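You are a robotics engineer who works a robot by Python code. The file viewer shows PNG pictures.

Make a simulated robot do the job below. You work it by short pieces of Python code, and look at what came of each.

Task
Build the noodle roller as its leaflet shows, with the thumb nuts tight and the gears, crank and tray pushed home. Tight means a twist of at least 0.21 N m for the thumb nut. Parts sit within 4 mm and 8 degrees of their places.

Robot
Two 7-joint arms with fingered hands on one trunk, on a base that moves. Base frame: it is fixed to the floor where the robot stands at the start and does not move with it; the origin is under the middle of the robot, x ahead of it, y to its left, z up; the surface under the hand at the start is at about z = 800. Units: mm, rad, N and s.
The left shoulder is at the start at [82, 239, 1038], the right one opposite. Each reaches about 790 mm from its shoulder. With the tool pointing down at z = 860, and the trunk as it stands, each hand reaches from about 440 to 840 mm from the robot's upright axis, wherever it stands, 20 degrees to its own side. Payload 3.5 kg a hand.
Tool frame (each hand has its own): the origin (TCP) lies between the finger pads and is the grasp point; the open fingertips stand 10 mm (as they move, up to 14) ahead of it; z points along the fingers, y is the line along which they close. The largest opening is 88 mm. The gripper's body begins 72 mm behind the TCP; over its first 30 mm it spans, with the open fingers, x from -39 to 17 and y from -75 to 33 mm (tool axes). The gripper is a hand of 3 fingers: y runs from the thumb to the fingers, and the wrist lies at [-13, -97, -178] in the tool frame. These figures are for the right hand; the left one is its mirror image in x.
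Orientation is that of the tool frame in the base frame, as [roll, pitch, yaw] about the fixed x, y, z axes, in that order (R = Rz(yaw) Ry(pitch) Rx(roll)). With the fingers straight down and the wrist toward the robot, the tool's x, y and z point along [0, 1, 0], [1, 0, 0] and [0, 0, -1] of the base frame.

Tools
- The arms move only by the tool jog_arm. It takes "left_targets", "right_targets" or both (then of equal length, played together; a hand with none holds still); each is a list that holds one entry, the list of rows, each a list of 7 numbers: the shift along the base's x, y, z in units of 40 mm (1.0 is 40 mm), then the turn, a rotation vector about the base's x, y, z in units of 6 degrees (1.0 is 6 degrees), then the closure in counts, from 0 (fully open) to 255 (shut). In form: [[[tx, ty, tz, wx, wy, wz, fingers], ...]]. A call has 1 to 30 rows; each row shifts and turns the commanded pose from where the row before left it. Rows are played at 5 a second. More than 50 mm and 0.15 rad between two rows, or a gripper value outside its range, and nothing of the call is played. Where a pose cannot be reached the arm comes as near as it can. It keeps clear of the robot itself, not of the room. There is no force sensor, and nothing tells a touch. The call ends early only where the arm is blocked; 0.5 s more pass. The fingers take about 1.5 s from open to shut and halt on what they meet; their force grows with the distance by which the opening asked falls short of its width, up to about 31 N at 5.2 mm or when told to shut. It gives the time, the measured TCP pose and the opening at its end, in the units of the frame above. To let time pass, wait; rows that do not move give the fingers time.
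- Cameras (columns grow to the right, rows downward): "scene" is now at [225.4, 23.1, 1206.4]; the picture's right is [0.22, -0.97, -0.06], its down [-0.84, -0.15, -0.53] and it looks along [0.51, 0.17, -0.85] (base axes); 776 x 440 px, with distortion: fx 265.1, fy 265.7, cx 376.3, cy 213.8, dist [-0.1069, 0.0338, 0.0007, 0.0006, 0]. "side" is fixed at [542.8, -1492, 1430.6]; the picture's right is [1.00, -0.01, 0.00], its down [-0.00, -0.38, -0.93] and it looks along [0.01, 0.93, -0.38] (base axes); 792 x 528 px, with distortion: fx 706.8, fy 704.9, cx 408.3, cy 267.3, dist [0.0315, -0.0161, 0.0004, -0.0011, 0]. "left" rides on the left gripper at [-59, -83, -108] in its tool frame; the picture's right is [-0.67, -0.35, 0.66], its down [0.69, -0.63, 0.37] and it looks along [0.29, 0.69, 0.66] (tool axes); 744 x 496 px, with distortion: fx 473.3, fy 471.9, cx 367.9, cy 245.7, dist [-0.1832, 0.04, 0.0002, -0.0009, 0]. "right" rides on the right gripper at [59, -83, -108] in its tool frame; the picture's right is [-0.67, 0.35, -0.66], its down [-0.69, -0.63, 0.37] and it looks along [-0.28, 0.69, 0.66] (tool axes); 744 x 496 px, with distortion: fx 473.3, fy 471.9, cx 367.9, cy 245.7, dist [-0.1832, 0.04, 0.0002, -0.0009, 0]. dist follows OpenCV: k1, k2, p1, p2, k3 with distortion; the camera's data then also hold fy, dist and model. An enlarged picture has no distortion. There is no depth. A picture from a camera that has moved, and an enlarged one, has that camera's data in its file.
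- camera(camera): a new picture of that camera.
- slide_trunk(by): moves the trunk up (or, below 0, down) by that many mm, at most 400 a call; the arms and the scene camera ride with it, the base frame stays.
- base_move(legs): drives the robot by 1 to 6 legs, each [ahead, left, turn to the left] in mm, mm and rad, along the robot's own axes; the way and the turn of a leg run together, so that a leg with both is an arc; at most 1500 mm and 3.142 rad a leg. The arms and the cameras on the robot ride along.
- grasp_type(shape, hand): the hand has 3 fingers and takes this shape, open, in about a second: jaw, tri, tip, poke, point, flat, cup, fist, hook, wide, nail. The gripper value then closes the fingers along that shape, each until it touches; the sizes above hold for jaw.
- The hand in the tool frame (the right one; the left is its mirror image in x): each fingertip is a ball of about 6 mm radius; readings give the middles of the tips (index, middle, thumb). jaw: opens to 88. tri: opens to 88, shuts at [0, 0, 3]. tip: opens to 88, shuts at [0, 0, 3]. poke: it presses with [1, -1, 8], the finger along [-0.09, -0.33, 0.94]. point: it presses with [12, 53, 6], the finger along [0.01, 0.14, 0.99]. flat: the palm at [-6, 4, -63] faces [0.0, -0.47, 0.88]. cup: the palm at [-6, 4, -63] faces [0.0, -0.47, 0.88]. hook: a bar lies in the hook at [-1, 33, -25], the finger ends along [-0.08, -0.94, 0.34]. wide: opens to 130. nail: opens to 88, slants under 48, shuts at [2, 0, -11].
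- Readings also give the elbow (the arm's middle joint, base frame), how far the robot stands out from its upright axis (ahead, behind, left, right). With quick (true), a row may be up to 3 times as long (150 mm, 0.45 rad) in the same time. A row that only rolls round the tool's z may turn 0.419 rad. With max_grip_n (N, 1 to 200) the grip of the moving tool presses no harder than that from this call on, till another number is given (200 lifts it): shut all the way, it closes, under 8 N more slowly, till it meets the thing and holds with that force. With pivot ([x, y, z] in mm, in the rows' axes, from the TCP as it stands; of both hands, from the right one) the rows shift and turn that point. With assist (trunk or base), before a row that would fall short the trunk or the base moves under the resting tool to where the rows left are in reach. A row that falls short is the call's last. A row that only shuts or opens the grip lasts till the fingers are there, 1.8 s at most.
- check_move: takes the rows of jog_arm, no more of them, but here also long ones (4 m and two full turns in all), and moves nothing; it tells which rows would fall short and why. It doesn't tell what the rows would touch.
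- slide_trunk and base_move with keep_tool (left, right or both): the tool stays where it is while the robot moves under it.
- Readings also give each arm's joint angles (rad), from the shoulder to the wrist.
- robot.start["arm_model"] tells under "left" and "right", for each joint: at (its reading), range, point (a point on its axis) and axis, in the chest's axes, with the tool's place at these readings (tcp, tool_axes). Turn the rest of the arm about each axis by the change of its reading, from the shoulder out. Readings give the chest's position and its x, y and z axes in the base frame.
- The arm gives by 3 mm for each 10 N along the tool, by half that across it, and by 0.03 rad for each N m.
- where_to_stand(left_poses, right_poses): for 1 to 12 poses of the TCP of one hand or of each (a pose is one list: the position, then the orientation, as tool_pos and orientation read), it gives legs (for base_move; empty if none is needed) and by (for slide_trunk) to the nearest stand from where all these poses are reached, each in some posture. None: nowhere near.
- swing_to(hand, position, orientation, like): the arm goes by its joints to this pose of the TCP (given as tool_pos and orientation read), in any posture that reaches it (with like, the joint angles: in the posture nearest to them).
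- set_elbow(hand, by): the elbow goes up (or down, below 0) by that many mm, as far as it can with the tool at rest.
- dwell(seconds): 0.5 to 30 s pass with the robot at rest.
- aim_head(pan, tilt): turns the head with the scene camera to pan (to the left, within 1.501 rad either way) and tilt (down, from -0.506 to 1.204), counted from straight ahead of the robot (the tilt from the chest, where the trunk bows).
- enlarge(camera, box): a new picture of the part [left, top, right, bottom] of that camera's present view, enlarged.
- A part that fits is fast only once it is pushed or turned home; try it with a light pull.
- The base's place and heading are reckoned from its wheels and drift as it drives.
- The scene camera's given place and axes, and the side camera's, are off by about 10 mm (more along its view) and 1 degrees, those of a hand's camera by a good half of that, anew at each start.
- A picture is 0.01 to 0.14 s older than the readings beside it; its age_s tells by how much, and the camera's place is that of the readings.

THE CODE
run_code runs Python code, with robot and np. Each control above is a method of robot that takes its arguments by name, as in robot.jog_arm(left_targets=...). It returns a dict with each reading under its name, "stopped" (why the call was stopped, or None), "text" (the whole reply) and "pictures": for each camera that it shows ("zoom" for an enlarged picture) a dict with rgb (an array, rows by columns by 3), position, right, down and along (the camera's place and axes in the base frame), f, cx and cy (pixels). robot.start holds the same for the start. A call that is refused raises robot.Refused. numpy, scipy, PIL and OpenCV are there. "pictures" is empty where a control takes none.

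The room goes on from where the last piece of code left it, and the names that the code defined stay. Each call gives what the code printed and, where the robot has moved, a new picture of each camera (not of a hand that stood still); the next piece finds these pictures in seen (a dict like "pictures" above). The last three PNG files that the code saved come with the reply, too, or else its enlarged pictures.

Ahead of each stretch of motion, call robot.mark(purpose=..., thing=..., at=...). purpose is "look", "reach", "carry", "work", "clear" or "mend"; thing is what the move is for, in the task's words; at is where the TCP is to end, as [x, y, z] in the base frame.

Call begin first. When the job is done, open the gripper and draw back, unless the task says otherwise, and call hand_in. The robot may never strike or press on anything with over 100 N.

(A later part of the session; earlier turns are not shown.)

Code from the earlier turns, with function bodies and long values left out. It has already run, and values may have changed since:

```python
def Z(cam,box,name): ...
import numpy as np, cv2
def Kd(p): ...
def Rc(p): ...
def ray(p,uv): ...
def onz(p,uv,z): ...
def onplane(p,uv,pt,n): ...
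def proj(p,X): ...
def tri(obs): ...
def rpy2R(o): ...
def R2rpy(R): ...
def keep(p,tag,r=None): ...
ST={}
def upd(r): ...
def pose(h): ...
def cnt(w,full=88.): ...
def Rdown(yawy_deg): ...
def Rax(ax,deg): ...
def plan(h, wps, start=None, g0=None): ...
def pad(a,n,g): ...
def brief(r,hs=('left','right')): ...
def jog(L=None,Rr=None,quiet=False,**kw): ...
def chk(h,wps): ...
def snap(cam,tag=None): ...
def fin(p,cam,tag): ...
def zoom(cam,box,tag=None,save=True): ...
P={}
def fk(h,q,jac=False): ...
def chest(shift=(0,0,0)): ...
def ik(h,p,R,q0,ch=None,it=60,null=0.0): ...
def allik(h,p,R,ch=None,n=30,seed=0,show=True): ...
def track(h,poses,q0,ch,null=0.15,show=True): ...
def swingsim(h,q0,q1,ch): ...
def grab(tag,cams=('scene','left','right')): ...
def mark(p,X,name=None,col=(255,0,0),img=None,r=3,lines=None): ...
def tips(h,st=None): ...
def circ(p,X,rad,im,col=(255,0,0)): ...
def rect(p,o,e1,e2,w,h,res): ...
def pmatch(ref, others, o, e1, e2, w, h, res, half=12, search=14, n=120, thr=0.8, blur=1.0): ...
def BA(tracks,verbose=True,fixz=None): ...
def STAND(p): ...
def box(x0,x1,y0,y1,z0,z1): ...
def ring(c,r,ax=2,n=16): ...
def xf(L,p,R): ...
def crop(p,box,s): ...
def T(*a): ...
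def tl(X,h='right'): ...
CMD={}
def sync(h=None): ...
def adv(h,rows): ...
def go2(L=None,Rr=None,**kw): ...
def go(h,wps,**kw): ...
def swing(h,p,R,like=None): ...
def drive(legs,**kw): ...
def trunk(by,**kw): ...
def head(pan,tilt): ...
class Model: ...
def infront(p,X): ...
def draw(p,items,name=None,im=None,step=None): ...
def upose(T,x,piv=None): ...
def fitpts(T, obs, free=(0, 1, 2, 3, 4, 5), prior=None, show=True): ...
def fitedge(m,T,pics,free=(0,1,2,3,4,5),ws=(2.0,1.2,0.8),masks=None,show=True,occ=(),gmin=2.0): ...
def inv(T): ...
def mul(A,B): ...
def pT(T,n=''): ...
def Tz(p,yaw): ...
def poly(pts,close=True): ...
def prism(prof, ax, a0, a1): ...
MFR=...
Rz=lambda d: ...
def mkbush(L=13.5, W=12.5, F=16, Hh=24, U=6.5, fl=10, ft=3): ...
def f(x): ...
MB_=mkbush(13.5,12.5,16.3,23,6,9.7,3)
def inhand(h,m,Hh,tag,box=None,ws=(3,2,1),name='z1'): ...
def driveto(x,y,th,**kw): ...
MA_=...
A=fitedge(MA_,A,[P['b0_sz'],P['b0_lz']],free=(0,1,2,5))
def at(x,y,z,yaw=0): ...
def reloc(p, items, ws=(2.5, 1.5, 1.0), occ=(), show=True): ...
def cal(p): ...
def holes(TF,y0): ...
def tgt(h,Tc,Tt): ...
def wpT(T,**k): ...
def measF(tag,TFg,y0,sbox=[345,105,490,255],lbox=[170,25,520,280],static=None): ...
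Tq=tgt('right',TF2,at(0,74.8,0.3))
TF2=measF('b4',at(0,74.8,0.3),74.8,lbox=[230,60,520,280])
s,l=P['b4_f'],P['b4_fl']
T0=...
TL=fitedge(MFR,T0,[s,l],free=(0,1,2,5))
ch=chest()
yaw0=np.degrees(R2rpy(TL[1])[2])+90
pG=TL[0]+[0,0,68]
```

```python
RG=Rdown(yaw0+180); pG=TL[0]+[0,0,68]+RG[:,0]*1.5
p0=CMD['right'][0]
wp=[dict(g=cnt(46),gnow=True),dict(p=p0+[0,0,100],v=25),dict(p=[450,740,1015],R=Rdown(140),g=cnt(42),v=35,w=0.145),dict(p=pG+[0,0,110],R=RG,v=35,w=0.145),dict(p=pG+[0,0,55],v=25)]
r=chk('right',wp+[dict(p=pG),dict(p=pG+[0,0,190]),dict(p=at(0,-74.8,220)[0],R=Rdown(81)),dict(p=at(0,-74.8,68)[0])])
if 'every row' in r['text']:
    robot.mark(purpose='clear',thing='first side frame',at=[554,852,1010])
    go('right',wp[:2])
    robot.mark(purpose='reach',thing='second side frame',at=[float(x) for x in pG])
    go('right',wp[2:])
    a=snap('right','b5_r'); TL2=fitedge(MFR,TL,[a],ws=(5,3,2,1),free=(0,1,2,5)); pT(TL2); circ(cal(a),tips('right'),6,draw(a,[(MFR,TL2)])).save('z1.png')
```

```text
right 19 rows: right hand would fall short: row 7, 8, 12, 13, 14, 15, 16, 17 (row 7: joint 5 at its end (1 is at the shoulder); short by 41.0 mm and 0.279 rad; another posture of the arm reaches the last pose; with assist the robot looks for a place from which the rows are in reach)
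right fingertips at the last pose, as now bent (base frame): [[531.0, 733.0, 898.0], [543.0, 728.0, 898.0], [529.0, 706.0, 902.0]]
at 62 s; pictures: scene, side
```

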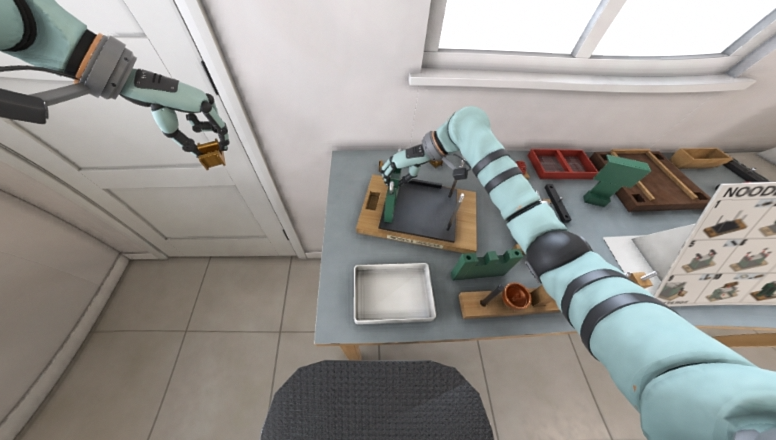

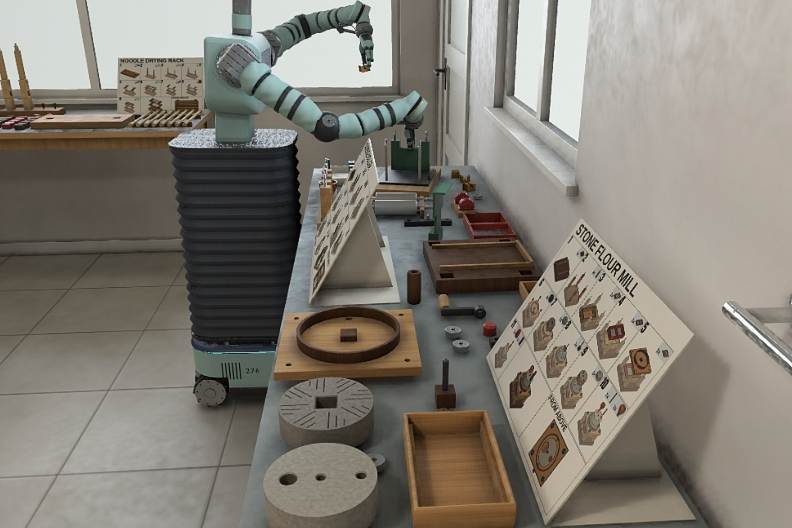

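```python
def manifold(h,p,R,q0,ch,steps=(-4,-3,-2,-1,0,1,2,3,4,5,6),ds=0.3):
    q,e,m,el=ik(h,p,R,q0,ch,null=0.2); out={0:(q,e,m,el)}
    for sg in(1,-1):
        qq=q.copy(); prev=None
        for k in range(1,max(sg*s for s in steps)+1):
            J=fk(h,qq,True)[3]; nv=np.linalg.svd(J)[2][-1]
            if prev is None:
                e1=(ch[1]@fk(h,qq+0.01*nv)[2][3])[2]-(ch[1]@fk(h,qq)[2][3])[2]; nv*=np.sign(e1)*sg
            else: nv*=np.sign(nv@prev)
            prev=nv; o=ik(h,p,R,qq+ds*nv,ch); qq=o[0]; out[sg*k]=o
    for k in sorted(out):
        q,e,m,el=out[k]
        if e<2: print('   ',q.round(2),'m %.2f'%m,el.round(0))
for nme,p,R,q0 in [('grasp',pG,RG,[1.26,0.98,-1.49,1.64,2.55,-1.98,-1.7]),('hover',pG+[0,0,110],RG,[1.26,0.98,-1.49,1.64,2.55,-1.98,-1.7]),('mid',[450,720,1050],Rdown(140),[1.26,0.98,-1.2,1.64,2.55,-1.98,-1.]),('place high',at(0,-74.8,220)[0],Rdown(81),[1.2,.7,-.7,1.6,2,-1.7,0])]:
    print(nme); manifold('right',p,R,q0,ch)
print('other branch')
for nme,p,R,q0 in [('hover',pG+[0,0,110],RG,[1.42,0.97,-1.72,1.64,-1.69,1.8,0.17]),('place high',at(0,-74.8,220)[0],Rdown(81),[1.77,1.06,-1.15,1.67,-1.54,1.3,2.35]),('place low',at(0,-74.8,68)[0],Rdown(81),[1.77,1.06,-1.15,1.67,-1.54,1.3,2.35])]:
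    print(nme); manifold('right',p,R,q0,ch,steps=(-4,4))
```

```text
grasp
    [ 0.86  0.84 -0.89  1.63  2.72 -2.68 -1.16] m 0.14 [ 271.  470. 1065.]
    [ 0.93  0.89 -1.    1.64  2.63 -2.5  -1.32] m 0.23 [ 278.  465. 1084.]
    [ 1.02  0.93 -1.15  1.64  2.58 -2.31 -1.46] m 0.28 [ 287.  463. 1108.]
    [ 1.14  0.96 -1.31  1.64  2.55 -2.14 -1.59] m 0.31 [ 297.  464. 1134.]
    [ 1.26  0.98 -1.5   1.64  2.55 -1.98 -1.71] m 0.31 [ 307.  469. 1161.]
    [ 1.39  0.98 -1.69  1.64  2.57 -1.83 -1.83] m 0.29 [ 317.  479. 1187.]
    [ 1.52  0.96 -1.88  1.64  2.61 -1.69 -1.95] m 0.25 [ 326.  493. 1213.]
    [ 1.64  0.91 -2.06  1.64  2.67 -1.56 -2.07] m 0.19 [ 334.  511. 1238.]
    [ 1.76  0.84 -2.24  1.63  2.76 -1.44 -2.2 ] m 0.11 [ 341.  535. 1260.]
    [ 1.83  0.78 -2.38  1.63  2.84 -1.35 -2.31] m 0.02 [ 345.  556. 1275.]
    [ 1.83  0.78 -2.38  1.63  2.84 -1.35 -2.31] m 0.02 [ 345.  556. 1275.]
hover
    [ 1.48  1.12 -1.48  1.78  2.84 -2.16 -1.54] m 0.02 [ 301.  456. 1229.]
    [ 1.6   1.12 -1.65  1.78  2.84 -2.04 -1.66] m 0.03 [ 303.  463. 1252.]
    [ 1.73  1.1  -1.84  1.78  2.84 -1.91 -1.79] m 0.02 [ 306.  475. 1279.]
mid
place high
    [ 0.96  0.44  0.05  1.48  2.14 -2.55  0.25] m 0.31 [ 310.  565. 1050.]
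    [ 0.97  0.55 -0.07  1.48  2.12 -2.33  0.14] m 0.53 [ 308.  538. 1062.]
    [ 0.98  0.67 -0.22  1.48  2.13 -2.13  0.04] m 0.73 [ 306.  511. 1081.]
    [ 1.02  0.79 -0.38  1.49  2.16 -1.93 -0.05] m 0.70 [ 303.  487. 1105.]
    [ 1.08  0.91 -0.55  1.49  2.21 -1.75 -0.14] m 0.65 [ 300.  469. 1133.]
    [ 1.17  1.   -0.74  1.5   2.27 -1.59 -0.23] m 0.59 [ 298.  456. 1162.]
    [ 1.27  1.08 -0.94  1.5   2.34 -1.45 -0.32] m 0.52 [ 296.  449. 1192.]
    [ 1.39  1.13 -1.14  1.51  2.42 -1.32 -0.42] m 0.44 [ 295.  447. 1220.]
    [ 1.52  1.16 -1.34  1.51  2.51 -1.21 -0.51] m 0.35 [ 293.  449. 1247.]
    [ 1.65  1.18 -1.55  1.51  2.61 -1.12 -0.62] m 0.25 [ 293.  455. 1271.]
    [ 1.78  1.17 -1.75  1.51  2.73 -1.04 -0.73] m 0.13 [ 292.  463. 1295.]
other branch
hover
    [ 1.19  1.05 -1.07  1.77 -2.21  2.55 -0.07] m 0.31 [ 293.  449. 1165.]
    [ 1.28  1.08 -1.21  1.78 -2.04  2.4   0.01] m 0.47 [ 296.  449. 1188.]
    [ 1.4   1.11 -1.37  1.78 -1.89  2.25  0.07] m 0.61 [ 299.  452. 1212.]
    [ 1.52  1.12 -1.55  1.78 -1.74  2.11  0.11] m 0.73 [ 302.  458. 1238.]
    [ 1.66  1.11 -1.73  1.78 -1.6   1.98  0.12] m 0.73 [ 304.  468. 1264.]
    [ 1.79  1.08 -1.92  1.78 -1.47  1.85  0.12] m 0.64 [ 307.  482. 1290.]
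    [ 1.92  1.04 -2.11  1.77 -1.32  1.74  0.09] m 0.46 [ 309.  500. 1315.]
    [ 2.04  0.97 -2.29  1.77 -1.17  1.63  0.04] m 0.28 [ 311.  523. 1339.]
    [ 2.14  0.87 -2.46  1.76 -1.    1.53 -0.03] m 0.11 [ 311.  551. 1360.]
place high
    [ 1.09  0.91 -0.56  1.49 -2.01  1.75  1.92] m 0.86 [ 300.  468. 1134.]
    [ 1.16  0.99 -0.72  1.49 -1.83  1.61  1.96] m 1.02 [ 298.  457. 1159.]
    [ 1.25  1.06 -0.89  1.5  -1.67  1.47  1.99] m 1.01 [ 296.  450. 1186.]
    [ 1.35  1.12 -1.08  1.5  -1.51  1.35  1.99] m 1.01 [ 295.  447. 1212.]
    [ 1.47  1.15 -1.27  1.51 -1.35  1.25  1.97] m 1.01 [ 294.  448. 1238.]
    [ 1.6   1.17 -1.47  1.51 -1.2   1.15  1.94] m 1.00 [ 293.  452. 1262.]
    [ 1.73  1.17 -1.67  1.51 -1.04  1.07  1.89] m 0.90 [ 292.  459. 1285.]
    [ 1.85  1.16 -1.86  1.51 -0.87  1.    1.81] m 0.71 [ 292.  469. 1307.]
    [ 1.96  1.12 -2.04  1.5  -0.69  0.94  1.72] m 0.53 [ 292.  481. 1327.]
place low
    [ 0.85  0.78 -0.6   1.39 -2.07  1.51  1.82] m 0.80 [ 274.  481. 1058.]
    [ 0.92  0.86 -0.76  1.4  -1.89  1.37  1.87] m 0.97 [ 280.  469. 1082.]
    [ 1.    0.93 -0.93  1.4  -1.72  1.24  1.9 ] m 1.10 [ 286.  461. 1108.]
    [ 1.1   0.98 -1.11  1.41 -1.55  1.12  1.91] m 1.09 [ 293.  458. 1133.]
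    [ 1.21  1.01 -1.3   1.41 -1.38  1.    1.89] m 1.10 [ 299.  459. 1158.]
    [ 1.32  1.03 -1.48  1.41 -1.21  0.9   1.86] m 1.08 [ 306.  463. 1181.]
    [ 1.43  1.03 -1.66  1.41 -1.02  0.82  1.8 ] m 0.90 [ 312.  470. 1203.]
    [ 1.53  1.01 -1.83  1.41 -0.83  0.75  1.71] m 0.73 [ 318.  480. 1222.]
    [ 1.62  0.99 -1.99  1.41 -0.62  0.7   1.6 ] m 0.58 [ 323.  491. 1239.]
at 62 s; pictures: none, as the robot has not moved
```

```python
robot.mark(purpose='clear',thing='first side frame',at=[554,845,1020])
go('right',[dict(g=cnt(44),gnow=True),dict(d=[0,-2,30],v=15),dict(d=[0,-6,80],v=40)])
ch=chest(); pH=pG+[0,0,135]
q,e,m,el=ik('right',pH,RG,[1.52,1.12,-1.55,1.78,-1.74,2.11,0.11],ch); print(q,e,m)
swingsim('right',ST['right_joint angles'],q,ch)
```

```text
right p [ 552.   845.2 1019.8] y [-0.019  0.986  0.166] z [ 0.019  0.166 -0.986] w 43.7 q [ 1.09  0.45 -0.38  1.26  1.99 -1.8  -0.31] elb [ 329.  585. 1078.]
t 65.1 base [-8.0, 870.9, 0.056] chest [-9.4, 872.4, 1196.6]
   right meas-cmd [-2.1  1.6 -0.9] [-0.08  0.09 -0.05]
[ 1.574  1.139 -1.544  1.79  -1.731  2.161  0.085] 1.5515507349765707e-06 0.7017877769563667
  0.00 tcp [ 550.  843. 1023.] wrist [ 560.  718. 1183.] elb [ 329.  584. 1077.] z [ 0.02  0.17 -0.99]
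  0.12 tcp [ 629.  842. 1054.] wrist [ 548.  731. 1203.] elb [ 335.  569. 1101.] z [ 0.36  0.09 -0.93]
  0.25 tcp [ 687.  844. 1126.] wrist [ 536.  741. 1215.] elb [ 339.  553. 1124.] z [ 0.74  0.06 -0.67]
  0.38 tcp [ 684.  871. 1209.] wrist [ 524.  746. 1219.] elb [ 339.  537. 1148.] z [ 0.95  0.19 -0.26]
  0.50 tcp [ 617.  916. 1243.] wrist [ 513.  744. 1217.] elb [ 337.  522. 1171.] z [0.86 0.5  0.05]
  0.62 tcp [ 524.  938. 1198.] wrist [ 502.  736. 1211.] elb [ 332.  505. 1193.] z [0.57 0.82 0.01]
  0.75 tcp [ 447.  893. 1103.] wrist [ 493.  721. 1202.] elb [ 324.  489. 1214.] z [ 0.26  0.89 -0.37]
  0.88 tcp [ 402.  782. 1023.] wrist [ 482.  701. 1191.] elb [ 312.  473. 1235.] z [ 0.07  0.57 -0.82]
  1.00 tcp [ 377.  649. 1003.] wrist [ 471.  675. 1180.] elb [ 299.  457. 1253.] z [ 0.  0. -1.]
at 65 s; pictures: scene, right, side
```

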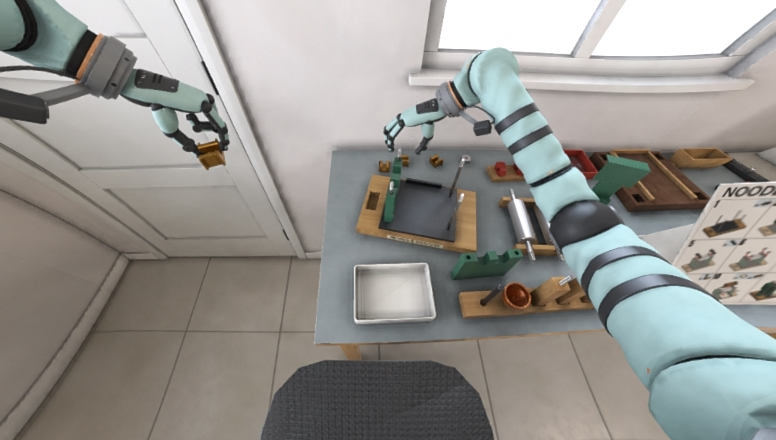

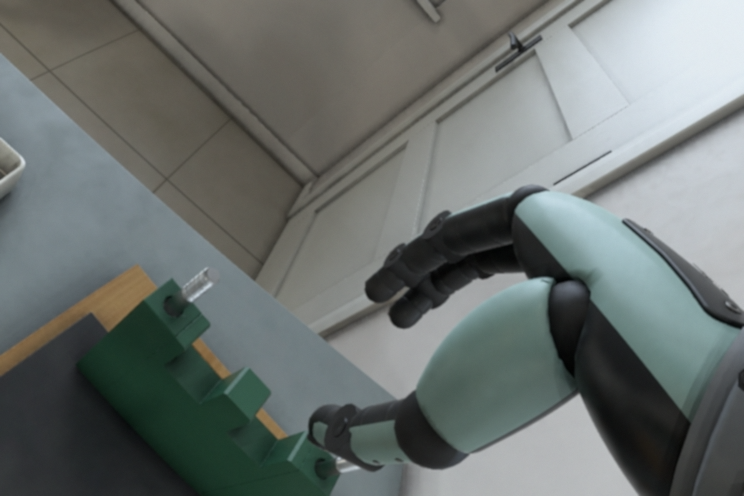

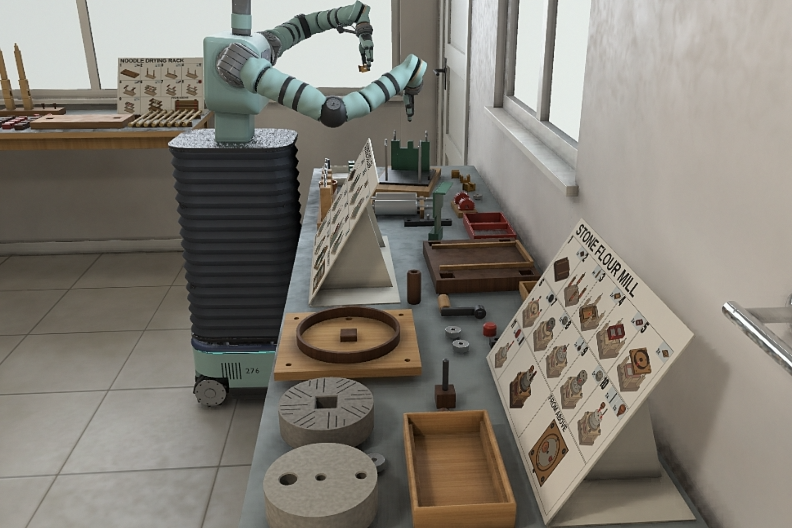

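```python
robot.mark(purpose='reach',thing='second side frame',at=[float(x) for x in pG])
r=swing('right',pH,RG,q)
if not r['stopped']:
    grab('b5',('right',))
    go('right',[dict(p=pG+[0,0,52],g=cnt(40),v=28)])
    a=snap('right','b6_r'); TL2=fitedge(MFR,TL,[a],ws=(5,3,2,1),free=(0,1,2,5)); pT(TL2); circ(cal(a),tips('right'),6,draw(a,[(MFR,TL2)])).save('z1.png')
    print(((tips('right')-TL2[0])@TL2[1]).round(1))
    zoom('scene',[440,220,545,325],'z2')
```

```text
right p [ 376.7  648.8 1002. ] y [-0.99  -0.14   0.002] z [-0.002  0.001 -1.   ] w 43.8 q [ 1.59  1.15 -1.56  1.8  -1.71  2.14  0.1 ] elb [ 294.  457. 1258.]
t 69.8 base [-8.0, 870.9, 0.056] chest [-9.6, 872.3, 1196.9]
right p [376.2 648.4 918.5] y [-0.99  -0.14   0.003] z [-0.003  0.001 -1.   ] w 39.2 q [ 1.43  1.06 -1.59  1.74 -1.76  1.97  0.15] elb [ 306.  462. 1214.]
t 70.8 base [-8.0, 870.9, 0.056] chest [-9.4, 872.2, 1196.9]
   right meas-cmd [-0.6 -0.5 -1.1] [ 0.04  0.16 -0.09]
  edges: ['b6_r n348 in0.75']
 [377.8 649.6 797.5] rpy deg [  0.    0.  -81.9]
[[  6.6 -27.3 117.1]
 [ -8.2 -28.2 118.1]
 [  1.1  24.  118.7]]
at 71 s; pictures: scene, right, side, z1.png, z2.png
```

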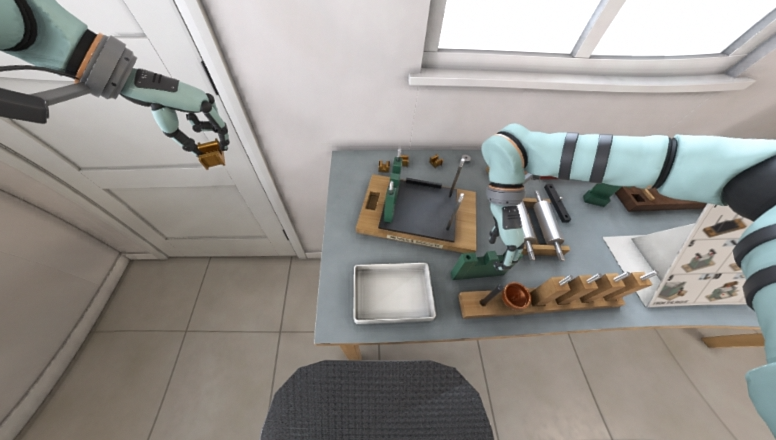

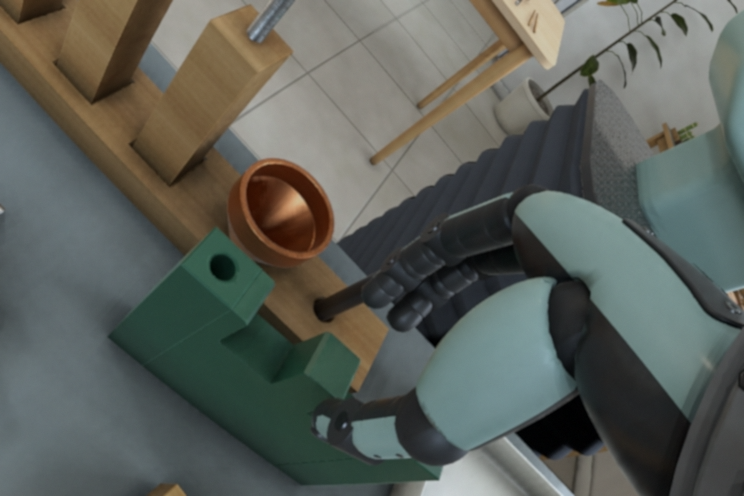

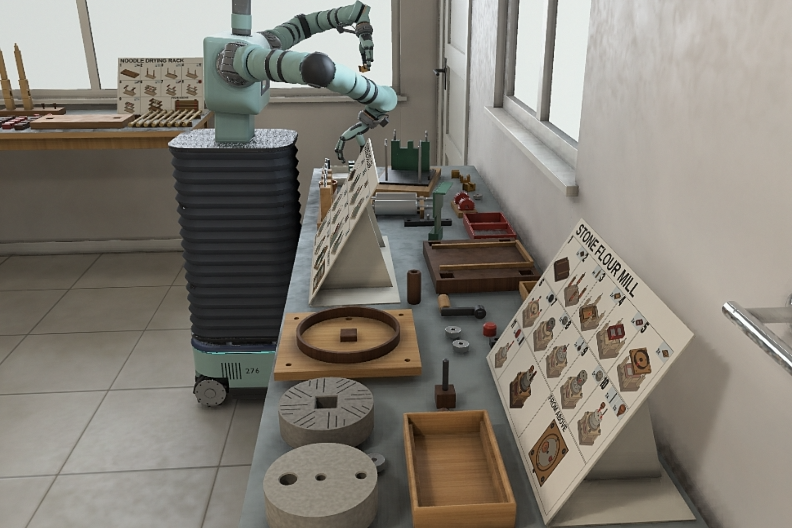

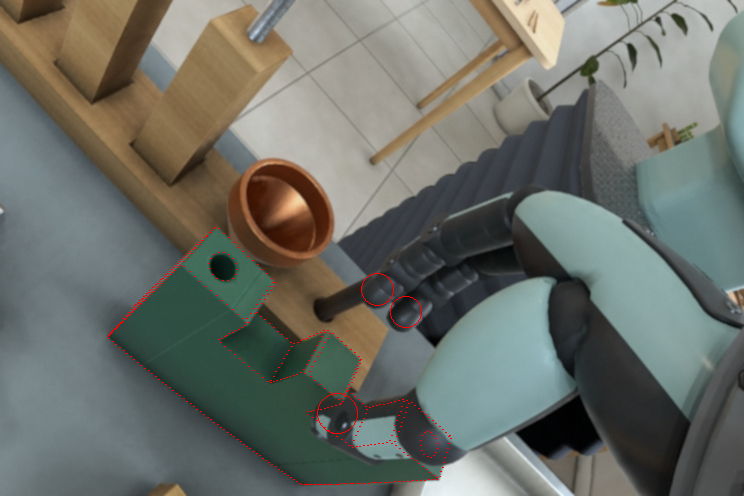

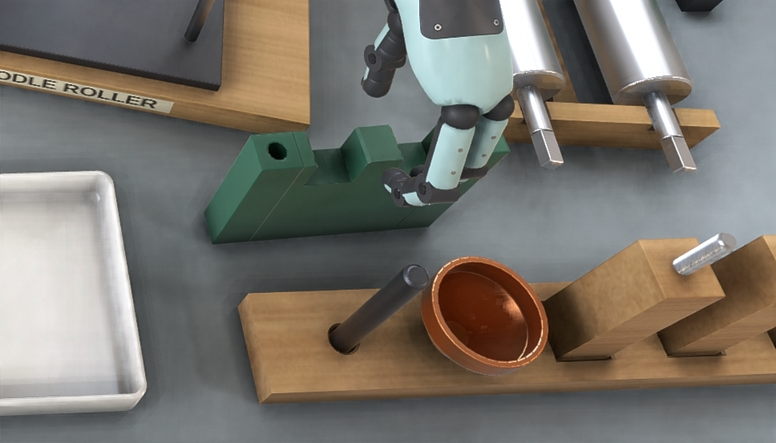

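```python
go('right',[dict(d=np.array([1.8,0.3,-52]),v=18),dict(g=255,gnow=True)],max_grip_n=16)
print(ST['right_fingertips'])
HF=inhand('right',MFR,mul(inv(pose('right')),TL2),'b7_r',ws=(4,2,1),name=None)
if 14<ST['right_width']<24:
    robot.mark(purpose='carry',thing='second side frame',at=[float(x) for x in at(0,-74.8,68)[0]])
    go('right',[dict(d=[0,0,14],v=7),dict(d=[10,0,176],v=36)])
    HF=inhand('right',MFR,HF,'b8_r',ws=(8,5,3,2,1),name='z1'); print(ST['right_fingertips'])
```

```text
right p [377.5 649.7 867.7] y [-0.99  -0.14   0.003] z [-0.003  0.001 -1.   ] w 13.4 q [ 1.34  0.99 -1.61  1.65 -1.79  1.89  0.16] elb [ 310.  475. 1176.]
t 73.6 base [-8.0, 870.9, 0.056] chest [-9.8, 872.2, 1196.9]
   right meas-cmd [-1.1  0.5  0.1] [ 0.04  0.16 -0.09]
[[3.7, 12.4, 3.3], [-9.2, 13.3, 3.8], [0.3, -14.0, 2.0]]
  edges: ['b7_r n392 in0.80']
t=73.6 in hand [ 0.4  1.  68.3] rpy deg [178.4  -0.1  -0.2]
   world [376.3 649.2 799.4] rpy deg [ -1.8   0.1 -81.7]
   tips in part [[3.2, -13.2, 64.7], [-9.7, -14.1, 64.2], [-0.1, 13.1, 66.8]]
at 74 s; pictures: scene, right, side
```

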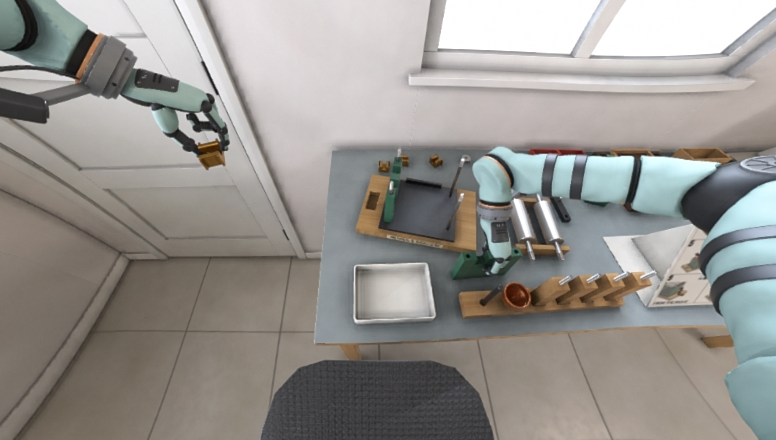

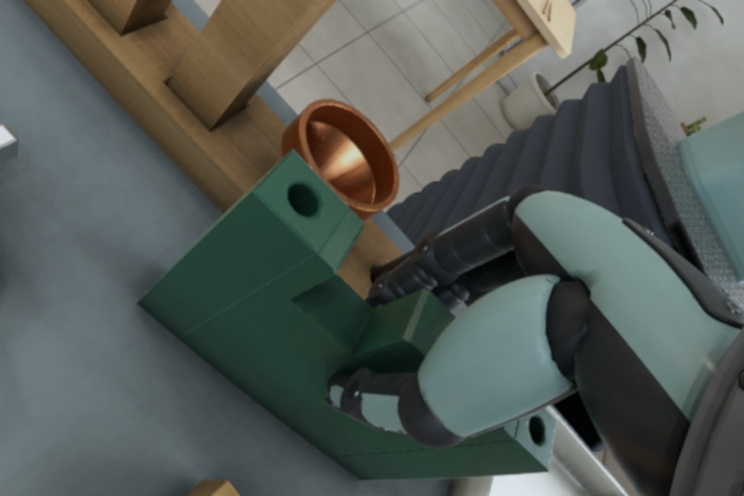

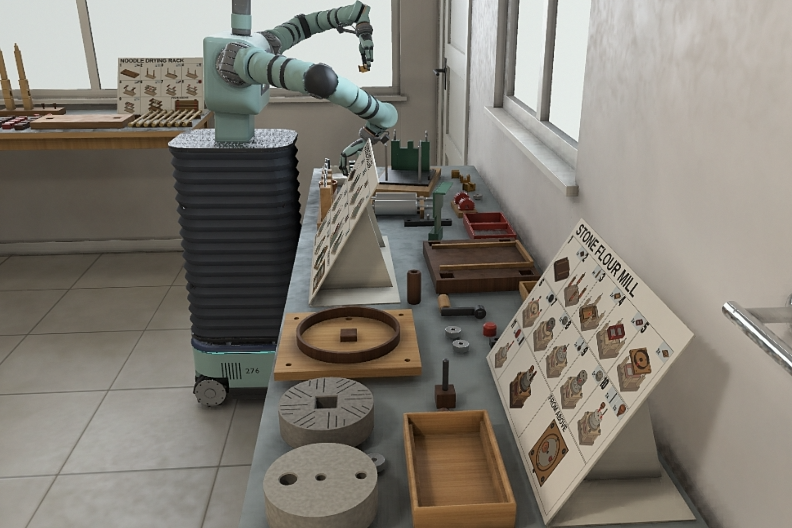

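```python
robot.mark(purpose='carry',thing='second side frame',at=[float(x) for x in at(0,-74.8,68)[0]])
HF=mul(HF,Tz([0,0,0],180))
go('right',[dict(d=[0,0,14],v=7),dict(d=[10,0,176],v=36)])
HF=inhand('right',MFR,HF,'b8_r',ws=(8,5,3,2,1),name=None); print(ST['right_fingertips'])
Tg=mul(at(0,-74.8,134.4+14),inv(HF)); pT(Tg)
wp=[dict(p=Tg[0]+[0,0,20],R=Tg[1],v=30,w=0.14),dict(p=Tg[0],v=10)]
r=chk('right',wp+[dict(d=[0,0,-150])])
if 'every row' in r['text']:
    go('right',wp)
    HF=inhand('right',MFR,HF,'b9_r',ws=(8,5,3,2,1),name=None)
    def merge(*items):
        m=Model(); 
        for mm,(t,R) in items:
            m.edges+=[(R@a+t,R@b+t) for a,b in mm.edges]
            for b in mm.boxes:
                c0=R@b[0::2]+t; c1=R@b[1::2]+t; m.boxes.append(np.c_[np.minimum(c0,c1),np.maximum(c0,c1)].ravel())
            for ax,c,r_,a0,a1 in mm.cyls:
                e=R@np.eye(3)[ax]; ax2=int(np.abs(e).argmax()); c=np.array(c,float); c[ax]=0; c2=R@c+t; lo,hi=sorted((c2[ax2]+e[ax2]*a0,c2[ax2]+e[ax2]*a1)); m.cyls.append((ax2,c2,r_,lo,hi))
        return m
    I0=Tz([0,0,0],0); ASM=merge((MA_,I0),(MFR,Tz([0,74.8,0],0)))
    TF2=measF('b9',mul(pose('right'),HF),-74.8,sbox=[345,105,510,255],lbox=[190,0,520,280],static=ASM)
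```

```text
right p [ 387.9  648.5 1058.6] y [-0.99  -0.14   0.002] z [-0.002  0.001 -1.   ] w 12.3 q [ 1.73  1.17 -1.58  1.75 -1.7   2.29 -0.02] elb [ 293.  463. 1289.]
t 75.5 base [-8.0, 870.9, 0.056] chest [-9.0, 871.5, 1196.9]
   right meas-cmd [-0.7 -0.7  1. ] [ 0.04  0.1  -0.09]
  edges: ['b8_r n410 in0.82']
t=75.5 in hand [-0.6 -1.3 70.3] rpy deg [-179.3    0.5 -179.7]
   world [389.  649.3 988.3] rpy deg [ 0.8 -0.5 97.7]
   tips in part [[-3.8, 14.5, 66.9], [8.4, 14.2, 67.9], [-0.3, -11.9, 68.5]]
[[3.7, 12.4, 3.3], [-8.5, 12.0, 2.2], [0.3, -14.0, 2.0]]
 [ 530.7  714.5 1051.7] rpy deg [-179.3   -0.5  171.2]
right 8 rows: every row is in reach
right fingertips at the last pose, as now bent (base frame): [[529.0, 728.0, 896.0], [542.0, 726.0, 897.0], [529.0, 700.0, 899.0]]
right p [ 533.   715.3 1051.5] y [ 0.154  0.988 -0.01 ] z [-0.01  -0.008 -1.   ] w 12.3 q [ 1.36  1.11 -1.1   1.49 -1.5   1.35  1.99] elb [ 291.  448. 1222.]
t 79.3 base [-8.0, 870.9, 0.056] chest [-10.7, 872.0, 1200.7]
   right meas-cmd [ 2.3  0.8 -0.2] [ 0.17  0.02 -0.11]
  edges: ['b9_r n397 in0.82']
t=79.3 in hand [ 1.1 -1.7 70.2] rpy deg [-179.7   -0.2 -179.7]
   world [530.9 713.2 981.4] rpy deg [-0.2  0.7 -9.1]
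   tips in part [[-2.8, 14.5, 66.8], [9.4, 14.2, 67.9], [0.7, -11.9, 68.2]]
  edges: ['b9_sz n782 in0.74']
   reloc b9_sz shift at object [ 1.6  0.  -0.5] rot [-0.04  0.25 -0.16]
  edges: ['b9_lz n1002 in0.77']
   reloc b9_lz shift at object [ 0.5 -1.7  0.1] rot [0.19 0.15 0.01]
  edges: ['b9_sz n235 in0.73', 'b9_lz n188 in0.74']
frame in A [ -1.6 -74.  149. ] rpy deg [-0.7  0.6 -0.4]
  bottom holes minus rod tops [array([-1.6,  1.2, 15.1]), array([-1.6,  0.4, 14. ])]
at 79 s; pictures: scene, right, side, z1.png, z2.png
```

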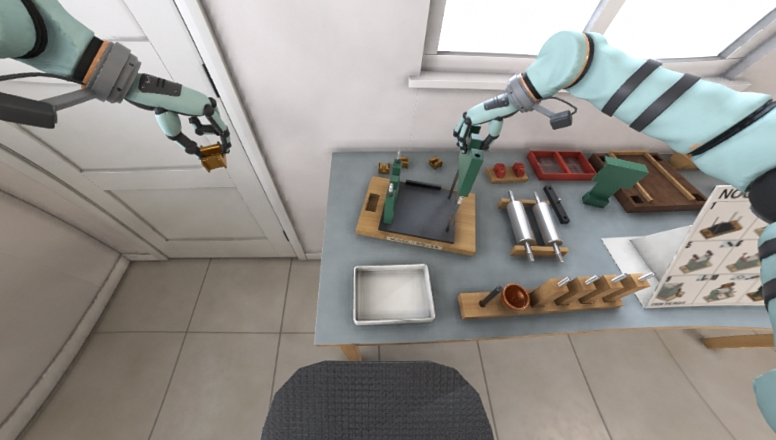

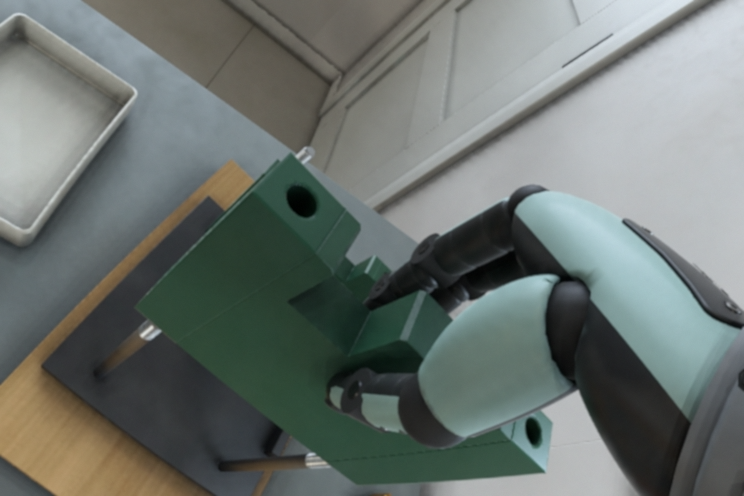

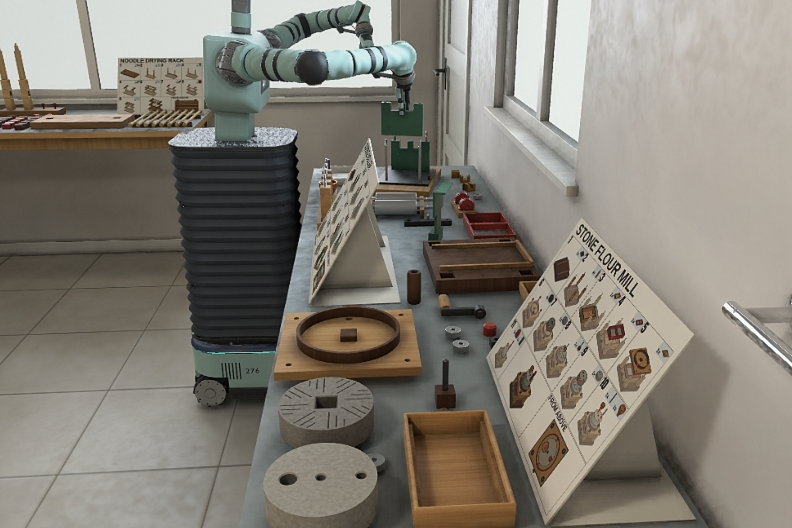

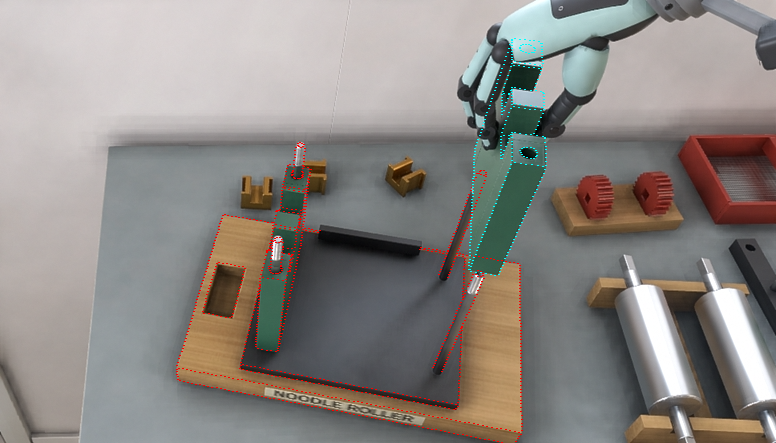

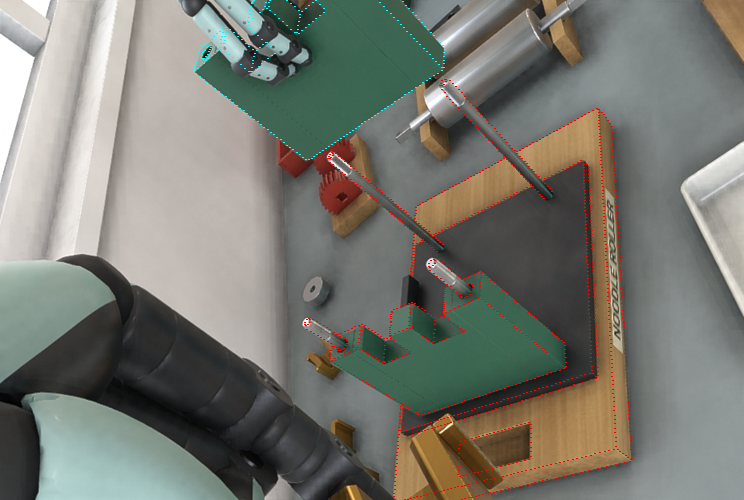

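```python
T1=tgt('right',TF2,at(0,-74.8,134.4+4)); 
go('right',[wpT(T1,v=5.5),dict(d=[0,0,-16],v=3.5)])
TF2=measF('b10',at(0,-74.8,134.4-12),-74.8,sbox=[345,105,510,255],lbox=[190,0,520,280],static=ASM); print(ST['right_fingertips'])
```

```text
right p [ 532.5  712.8 1025.3] y [0.145 0.989 0.002] z [ 0.     0.002 -1.   ] w 12.3 q [ 1.3   1.1  -1.1   1.5  -1.5   1.3   1.96] elb [ 292.  450. 1207.]
t 81.2 base [-8.0, 870.9, 0.056] chest [-10.7, 872.0, 1200.7]
   right meas-cmd [1.1 0.1 0.1] [ 0.11  0.11 -0.03]
  edges: ['b10_sz n745 in0.74']
   reloc b10_sz shift at object [ 1.7 -0.1 -0.7] rot [-0.02  0.23 -0.15]
  edges: ['b10_lz n975 in0.76']
   reloc b10_lz shift at object [ 0.5 -1.8 -0. ] rot [ 0.18  0.13 -0.01]
  edges: ['b10_sz n228 in0.75', 'b10_lz n221 in0.69']
frame in A [ -0.2 -76.  122.5] rpy deg [ 0.2 -0.3  0. ]
  bottom holes minus rod tops [array([ -0.2,  -1.2, -12.2]), array([ -0.2,  -1.2, -11.7])]
[[3.7, 12.4, 3.3], [-8.5, 12.0, 2.2], [0.3, -14.0, 2.0]]
at 81 s; pictures: scene, right, side, z1.png, z2.png
```

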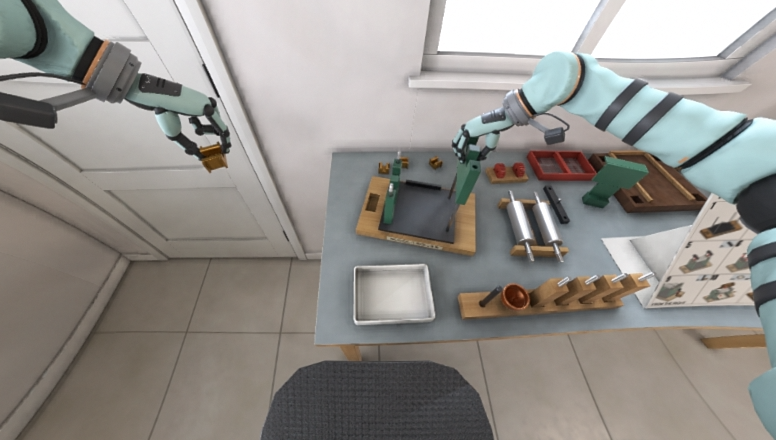

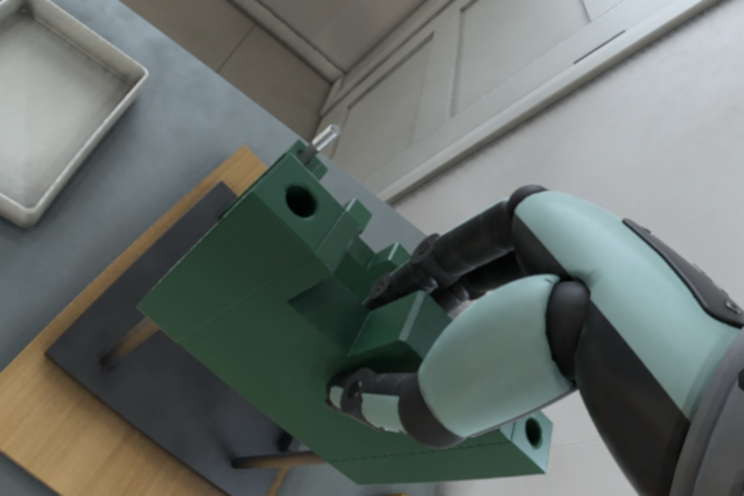

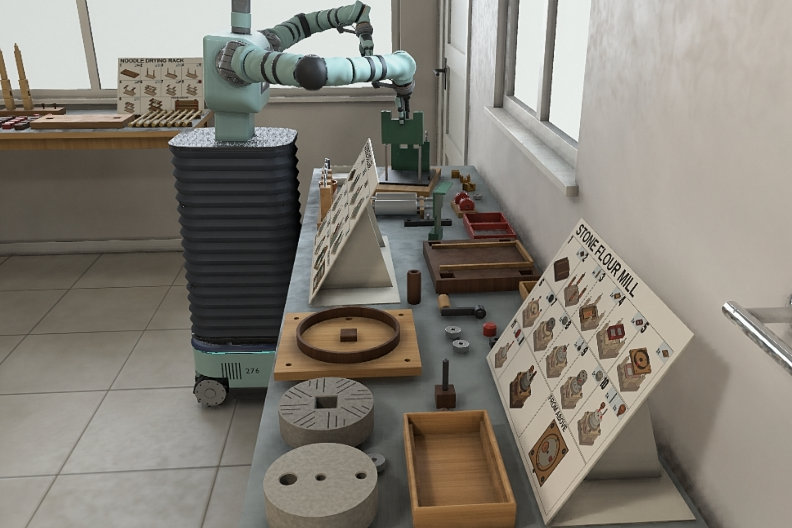

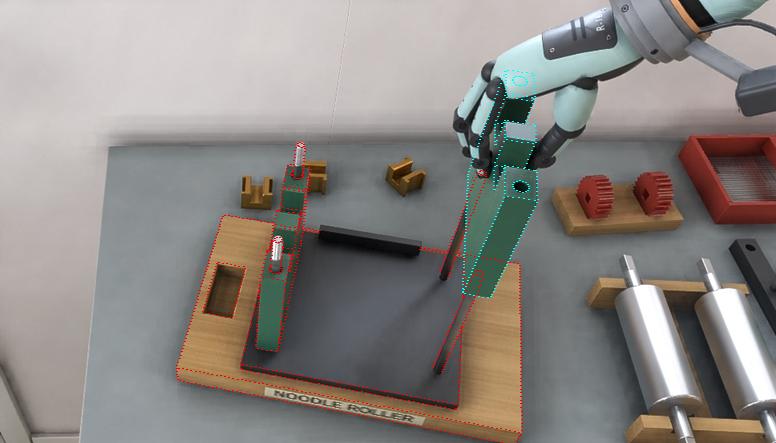

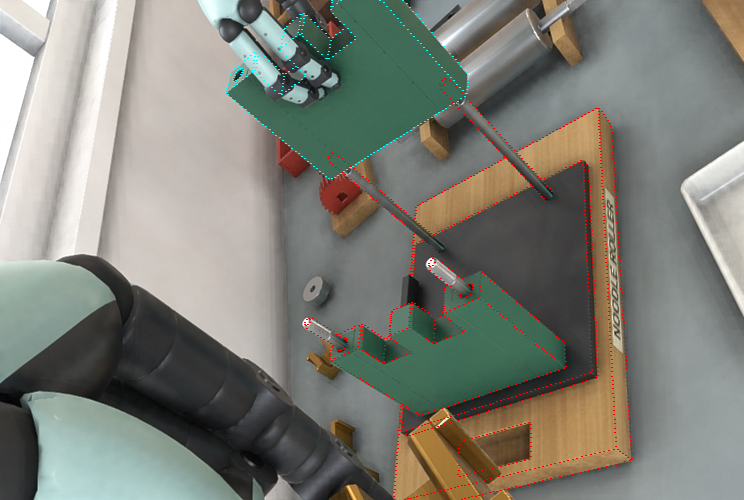

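```python
Tq=tgt('right',TF2,at(0,-75.4,0.0))
go('right',[dict(p=Tq[0]+[0,0,12],R=Tq[1],v=16),dict(p=Tq[0],v=5)])
zs=zoom('scene',[345,105,510,255],'b11_sz',False); qs=reloc(zs,(ASM,A),occ=[(MFR,at(0,-75.4,0))]); zl=zoom('left',[190,0,520,280],'b11_lz',False); ql_=reloc(zl,(ASM,A),occ=[(MFR,at(0,-75.4,0))])
TF2=fitedge(MFR,at(0,-75.4,0),[qs,ql_],ws=(4,2,1)); holes(TF2,-74.8)
if mul(inv(A),TF2)[0][2]<2.5:
    robot.mark(purpose='clear',thing='second side frame',at=[530,700,1020])
    go('right',[dict(g=cnt(44),gnow=True),dict(d=[0,0,35],v=18),dict(d=[0,-10,85],v=42)])
    grab('b12',('scene','left','right'))
    zoom('scene',[368,140,452,182],'b12_bs'); zoom('side',[440,162,490,198],'b12_bd'); zoom('left',[290,130,390,280],'b12_bl')
```

```text
right p [532.6 714.4 902.6] y [0.145 0.989 0.002] z [ 0.     0.002 -1.   ] w 12.3 q [ 1.12  0.97 -1.14  1.39 -1.52  1.11  1.88] elb [ 292.  462. 1143.]
t 83.5 base [-8.0, 870.9, 0.056] chest [-10.7, 872.0, 1200.8]
   right meas-cmd [ 0.6  0.8 -0.1] [ 0.28 -0.18 -0.02]
  edges: ['b11_sz n694 in0.72']
   reloc b11_sz shift at object [ 2.  -0.1 -0.8] rot [-0.05  0.23 -0.19]
  edges: ['b11_lz n840 in0.70']
   reloc b11_lz shift at object [ 0.7 -1.7  0. ] rot [ 0.2   0.15 -0.04]
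  edges: ['b11_sz n198 in0.67', 'b11_lz n251 in0.77']
frame in A [  0.8 -75.2  -0.7] rpy deg [-0.3 -0.1 -0.1]
  bottom holes minus rod tops [array([   0.8,   -0.3, -135.2]), array([   0.8,   -0.5, -135. ])]
right p [ 531.1  705.2 1021.9] y [ 0.144  0.99  -0.002] z [-0.005 -0.001 -1.   ] w 42.8 q [ 1.29  1.11 -1.1   1.48 -1.49  1.3   1.93] elb [ 292.  447. 1205.]
t 86.2 base [-8.0, 870.9, 0.056] chest [-11.2, 872.6, 1201.1]
   right meas-cmd [-0.9  1.6 -0.8] [0.14 0.13 0.04]
at 86 s; pictures: scene, right, side, b12_bs.png, b12_bd.png, b12_bl.png
```

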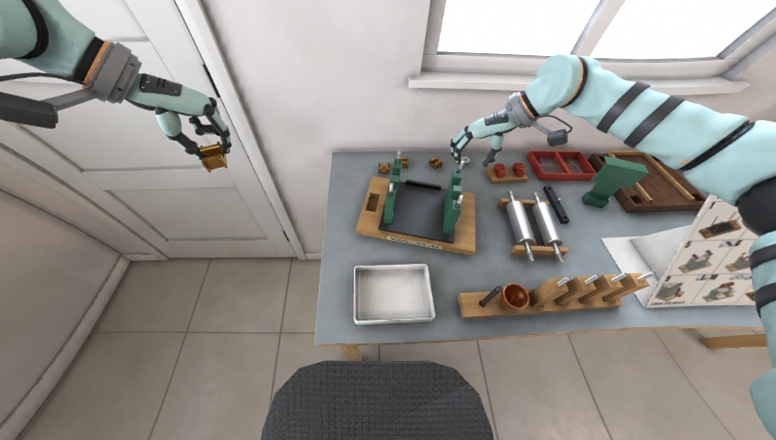

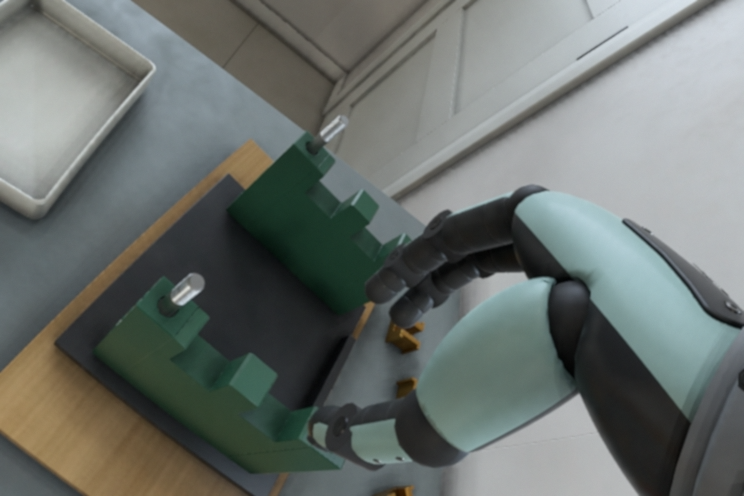

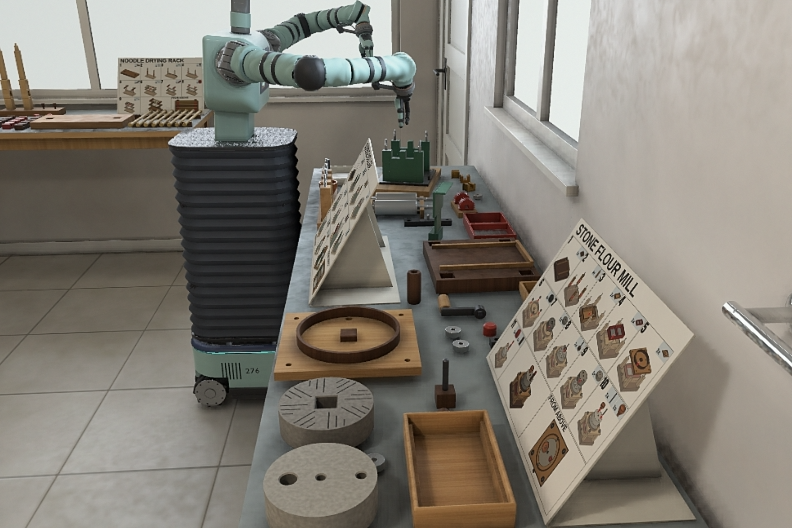

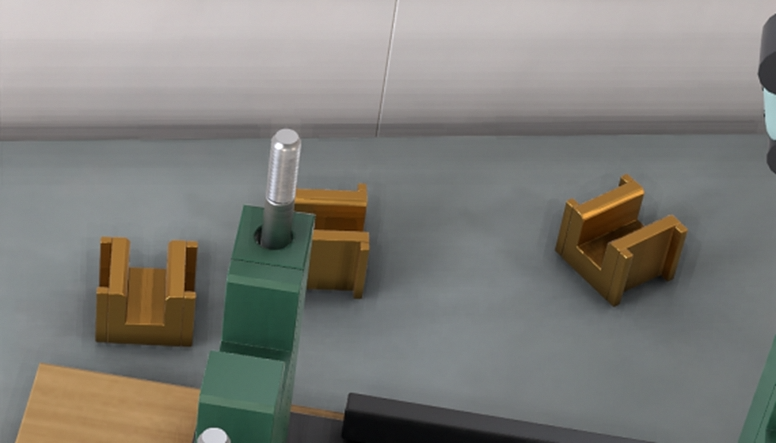

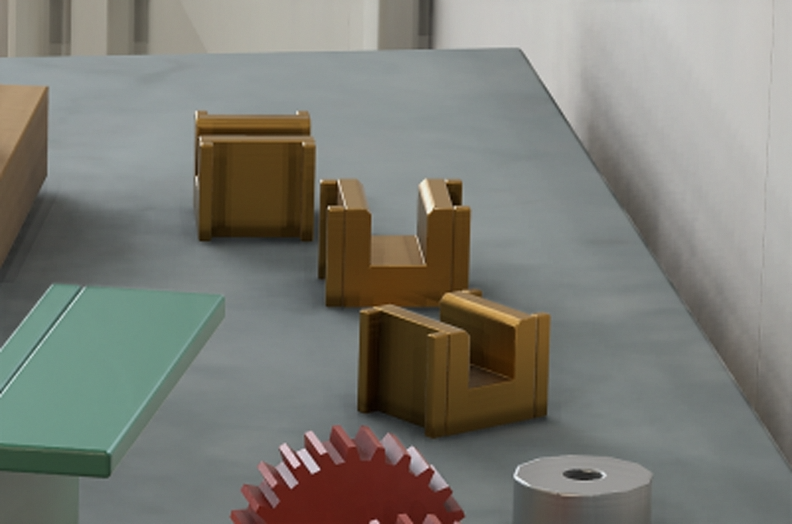

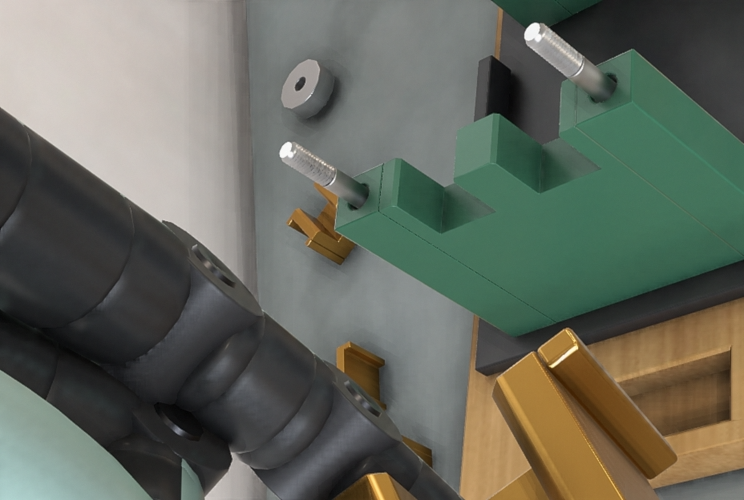

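```python
ASM=merge((MA_,I0),(MFR,Tz([0,74.8,0],0)),(MFR,Tz([0.4,-75.2,0],0)))
s=P['b12_bs']; ZT=801.0; F_,L_,H_=16.3,13.5,23
B1=fitpts(Tz([715,880,ZT],-87),[(s,(96,342),(-F_,-L_,0)),(s,(193,346),(F_,-L_,0)),(s,(97,290),(-F_,-L_,H_)),(s,(196,295),(F_,-L_,H_)),(s,(101,238),(-F_,L_,H_)),(s,(199,241),(F_,L_,H_))],free=(0,1,5))
B2=fitpts(Tz([745,820,ZT],0),[(s,(364,297),(-F_,-L_,0)),(s,(369,238),(-F_,-L_,H_)),(s,(367,184),(F_,-L_,H_))],free=(0,1,5))
B3=fitpts(Tz([745,710,ZT],-140),[(s,(556,250),(-F_,-L_,0)),(s,(614,304),(F_,-L_,0)),(s,(674,282),(F_,L_,0)),(s,(687,226),(F_,L_,H_)),(s,(626,177),(-F_,L_,H_)),(s,(567,203),(-F_,-L_,H_))],free=(0,1,5))
BB=[fitedge(MB_,b,[s],free=(0,1,5),occ=[(ASM,A)]) for b in(B1,B2,B3)]
for b in BB: pT(b); pT(mul(inv(A),b),'   in A')
draw(s,[(MB_,b) for b in BB],'z1')
s0=cal(P['b0_sz']); print('nutD',onz(s0,(570,71),813)); print('table back edge',onz(cal(s),(0,141),ZT),onz(cal(s),(750,135),ZT))
zoom('scene',[480,145,660,275],'b12_rs'); zoom('scene',[400,20,700,160],'b12_w');
```

```text
pt residual mm [0.2 0.2 0.8 0.6 0.9 0.5]
  pt residual mm [1.  2.6 1.7]
  pt residual mm [0.7 1.3 1.2 1.4 1.3 0.7]
  edges: ['b12_bs n423 in0.74']
  edges: ['b12_bs n141 in0.77']
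  edges: ['b12_bs n312 in0.70']
 [707.2 885.9 801. ] rpy deg [  0.    0.  -90.2]
   in A [147.3 124.4 -32.1] rpy deg [  0.    0.  -81.2]
 [736.7 825.4 801. ] rpy deg [0.  0.  0.7]
   in A [186.   69.3 -32.1] rpy deg [0.  0.  9.7]
 [743.5 723.4 801. ] rpy deg [   0.     0.  -144.9]
   in A [208.7 -30.3 -32.1] rpy deg [   0.     0.  -135.8]
nutD [766.566 624.289 813.   ]
table back edge [792.234 941.485 801.   ] [814.534 668.081 801.   ]
at 86 s; pictures: z1.png, b12_rs.png, b12_w.png
```

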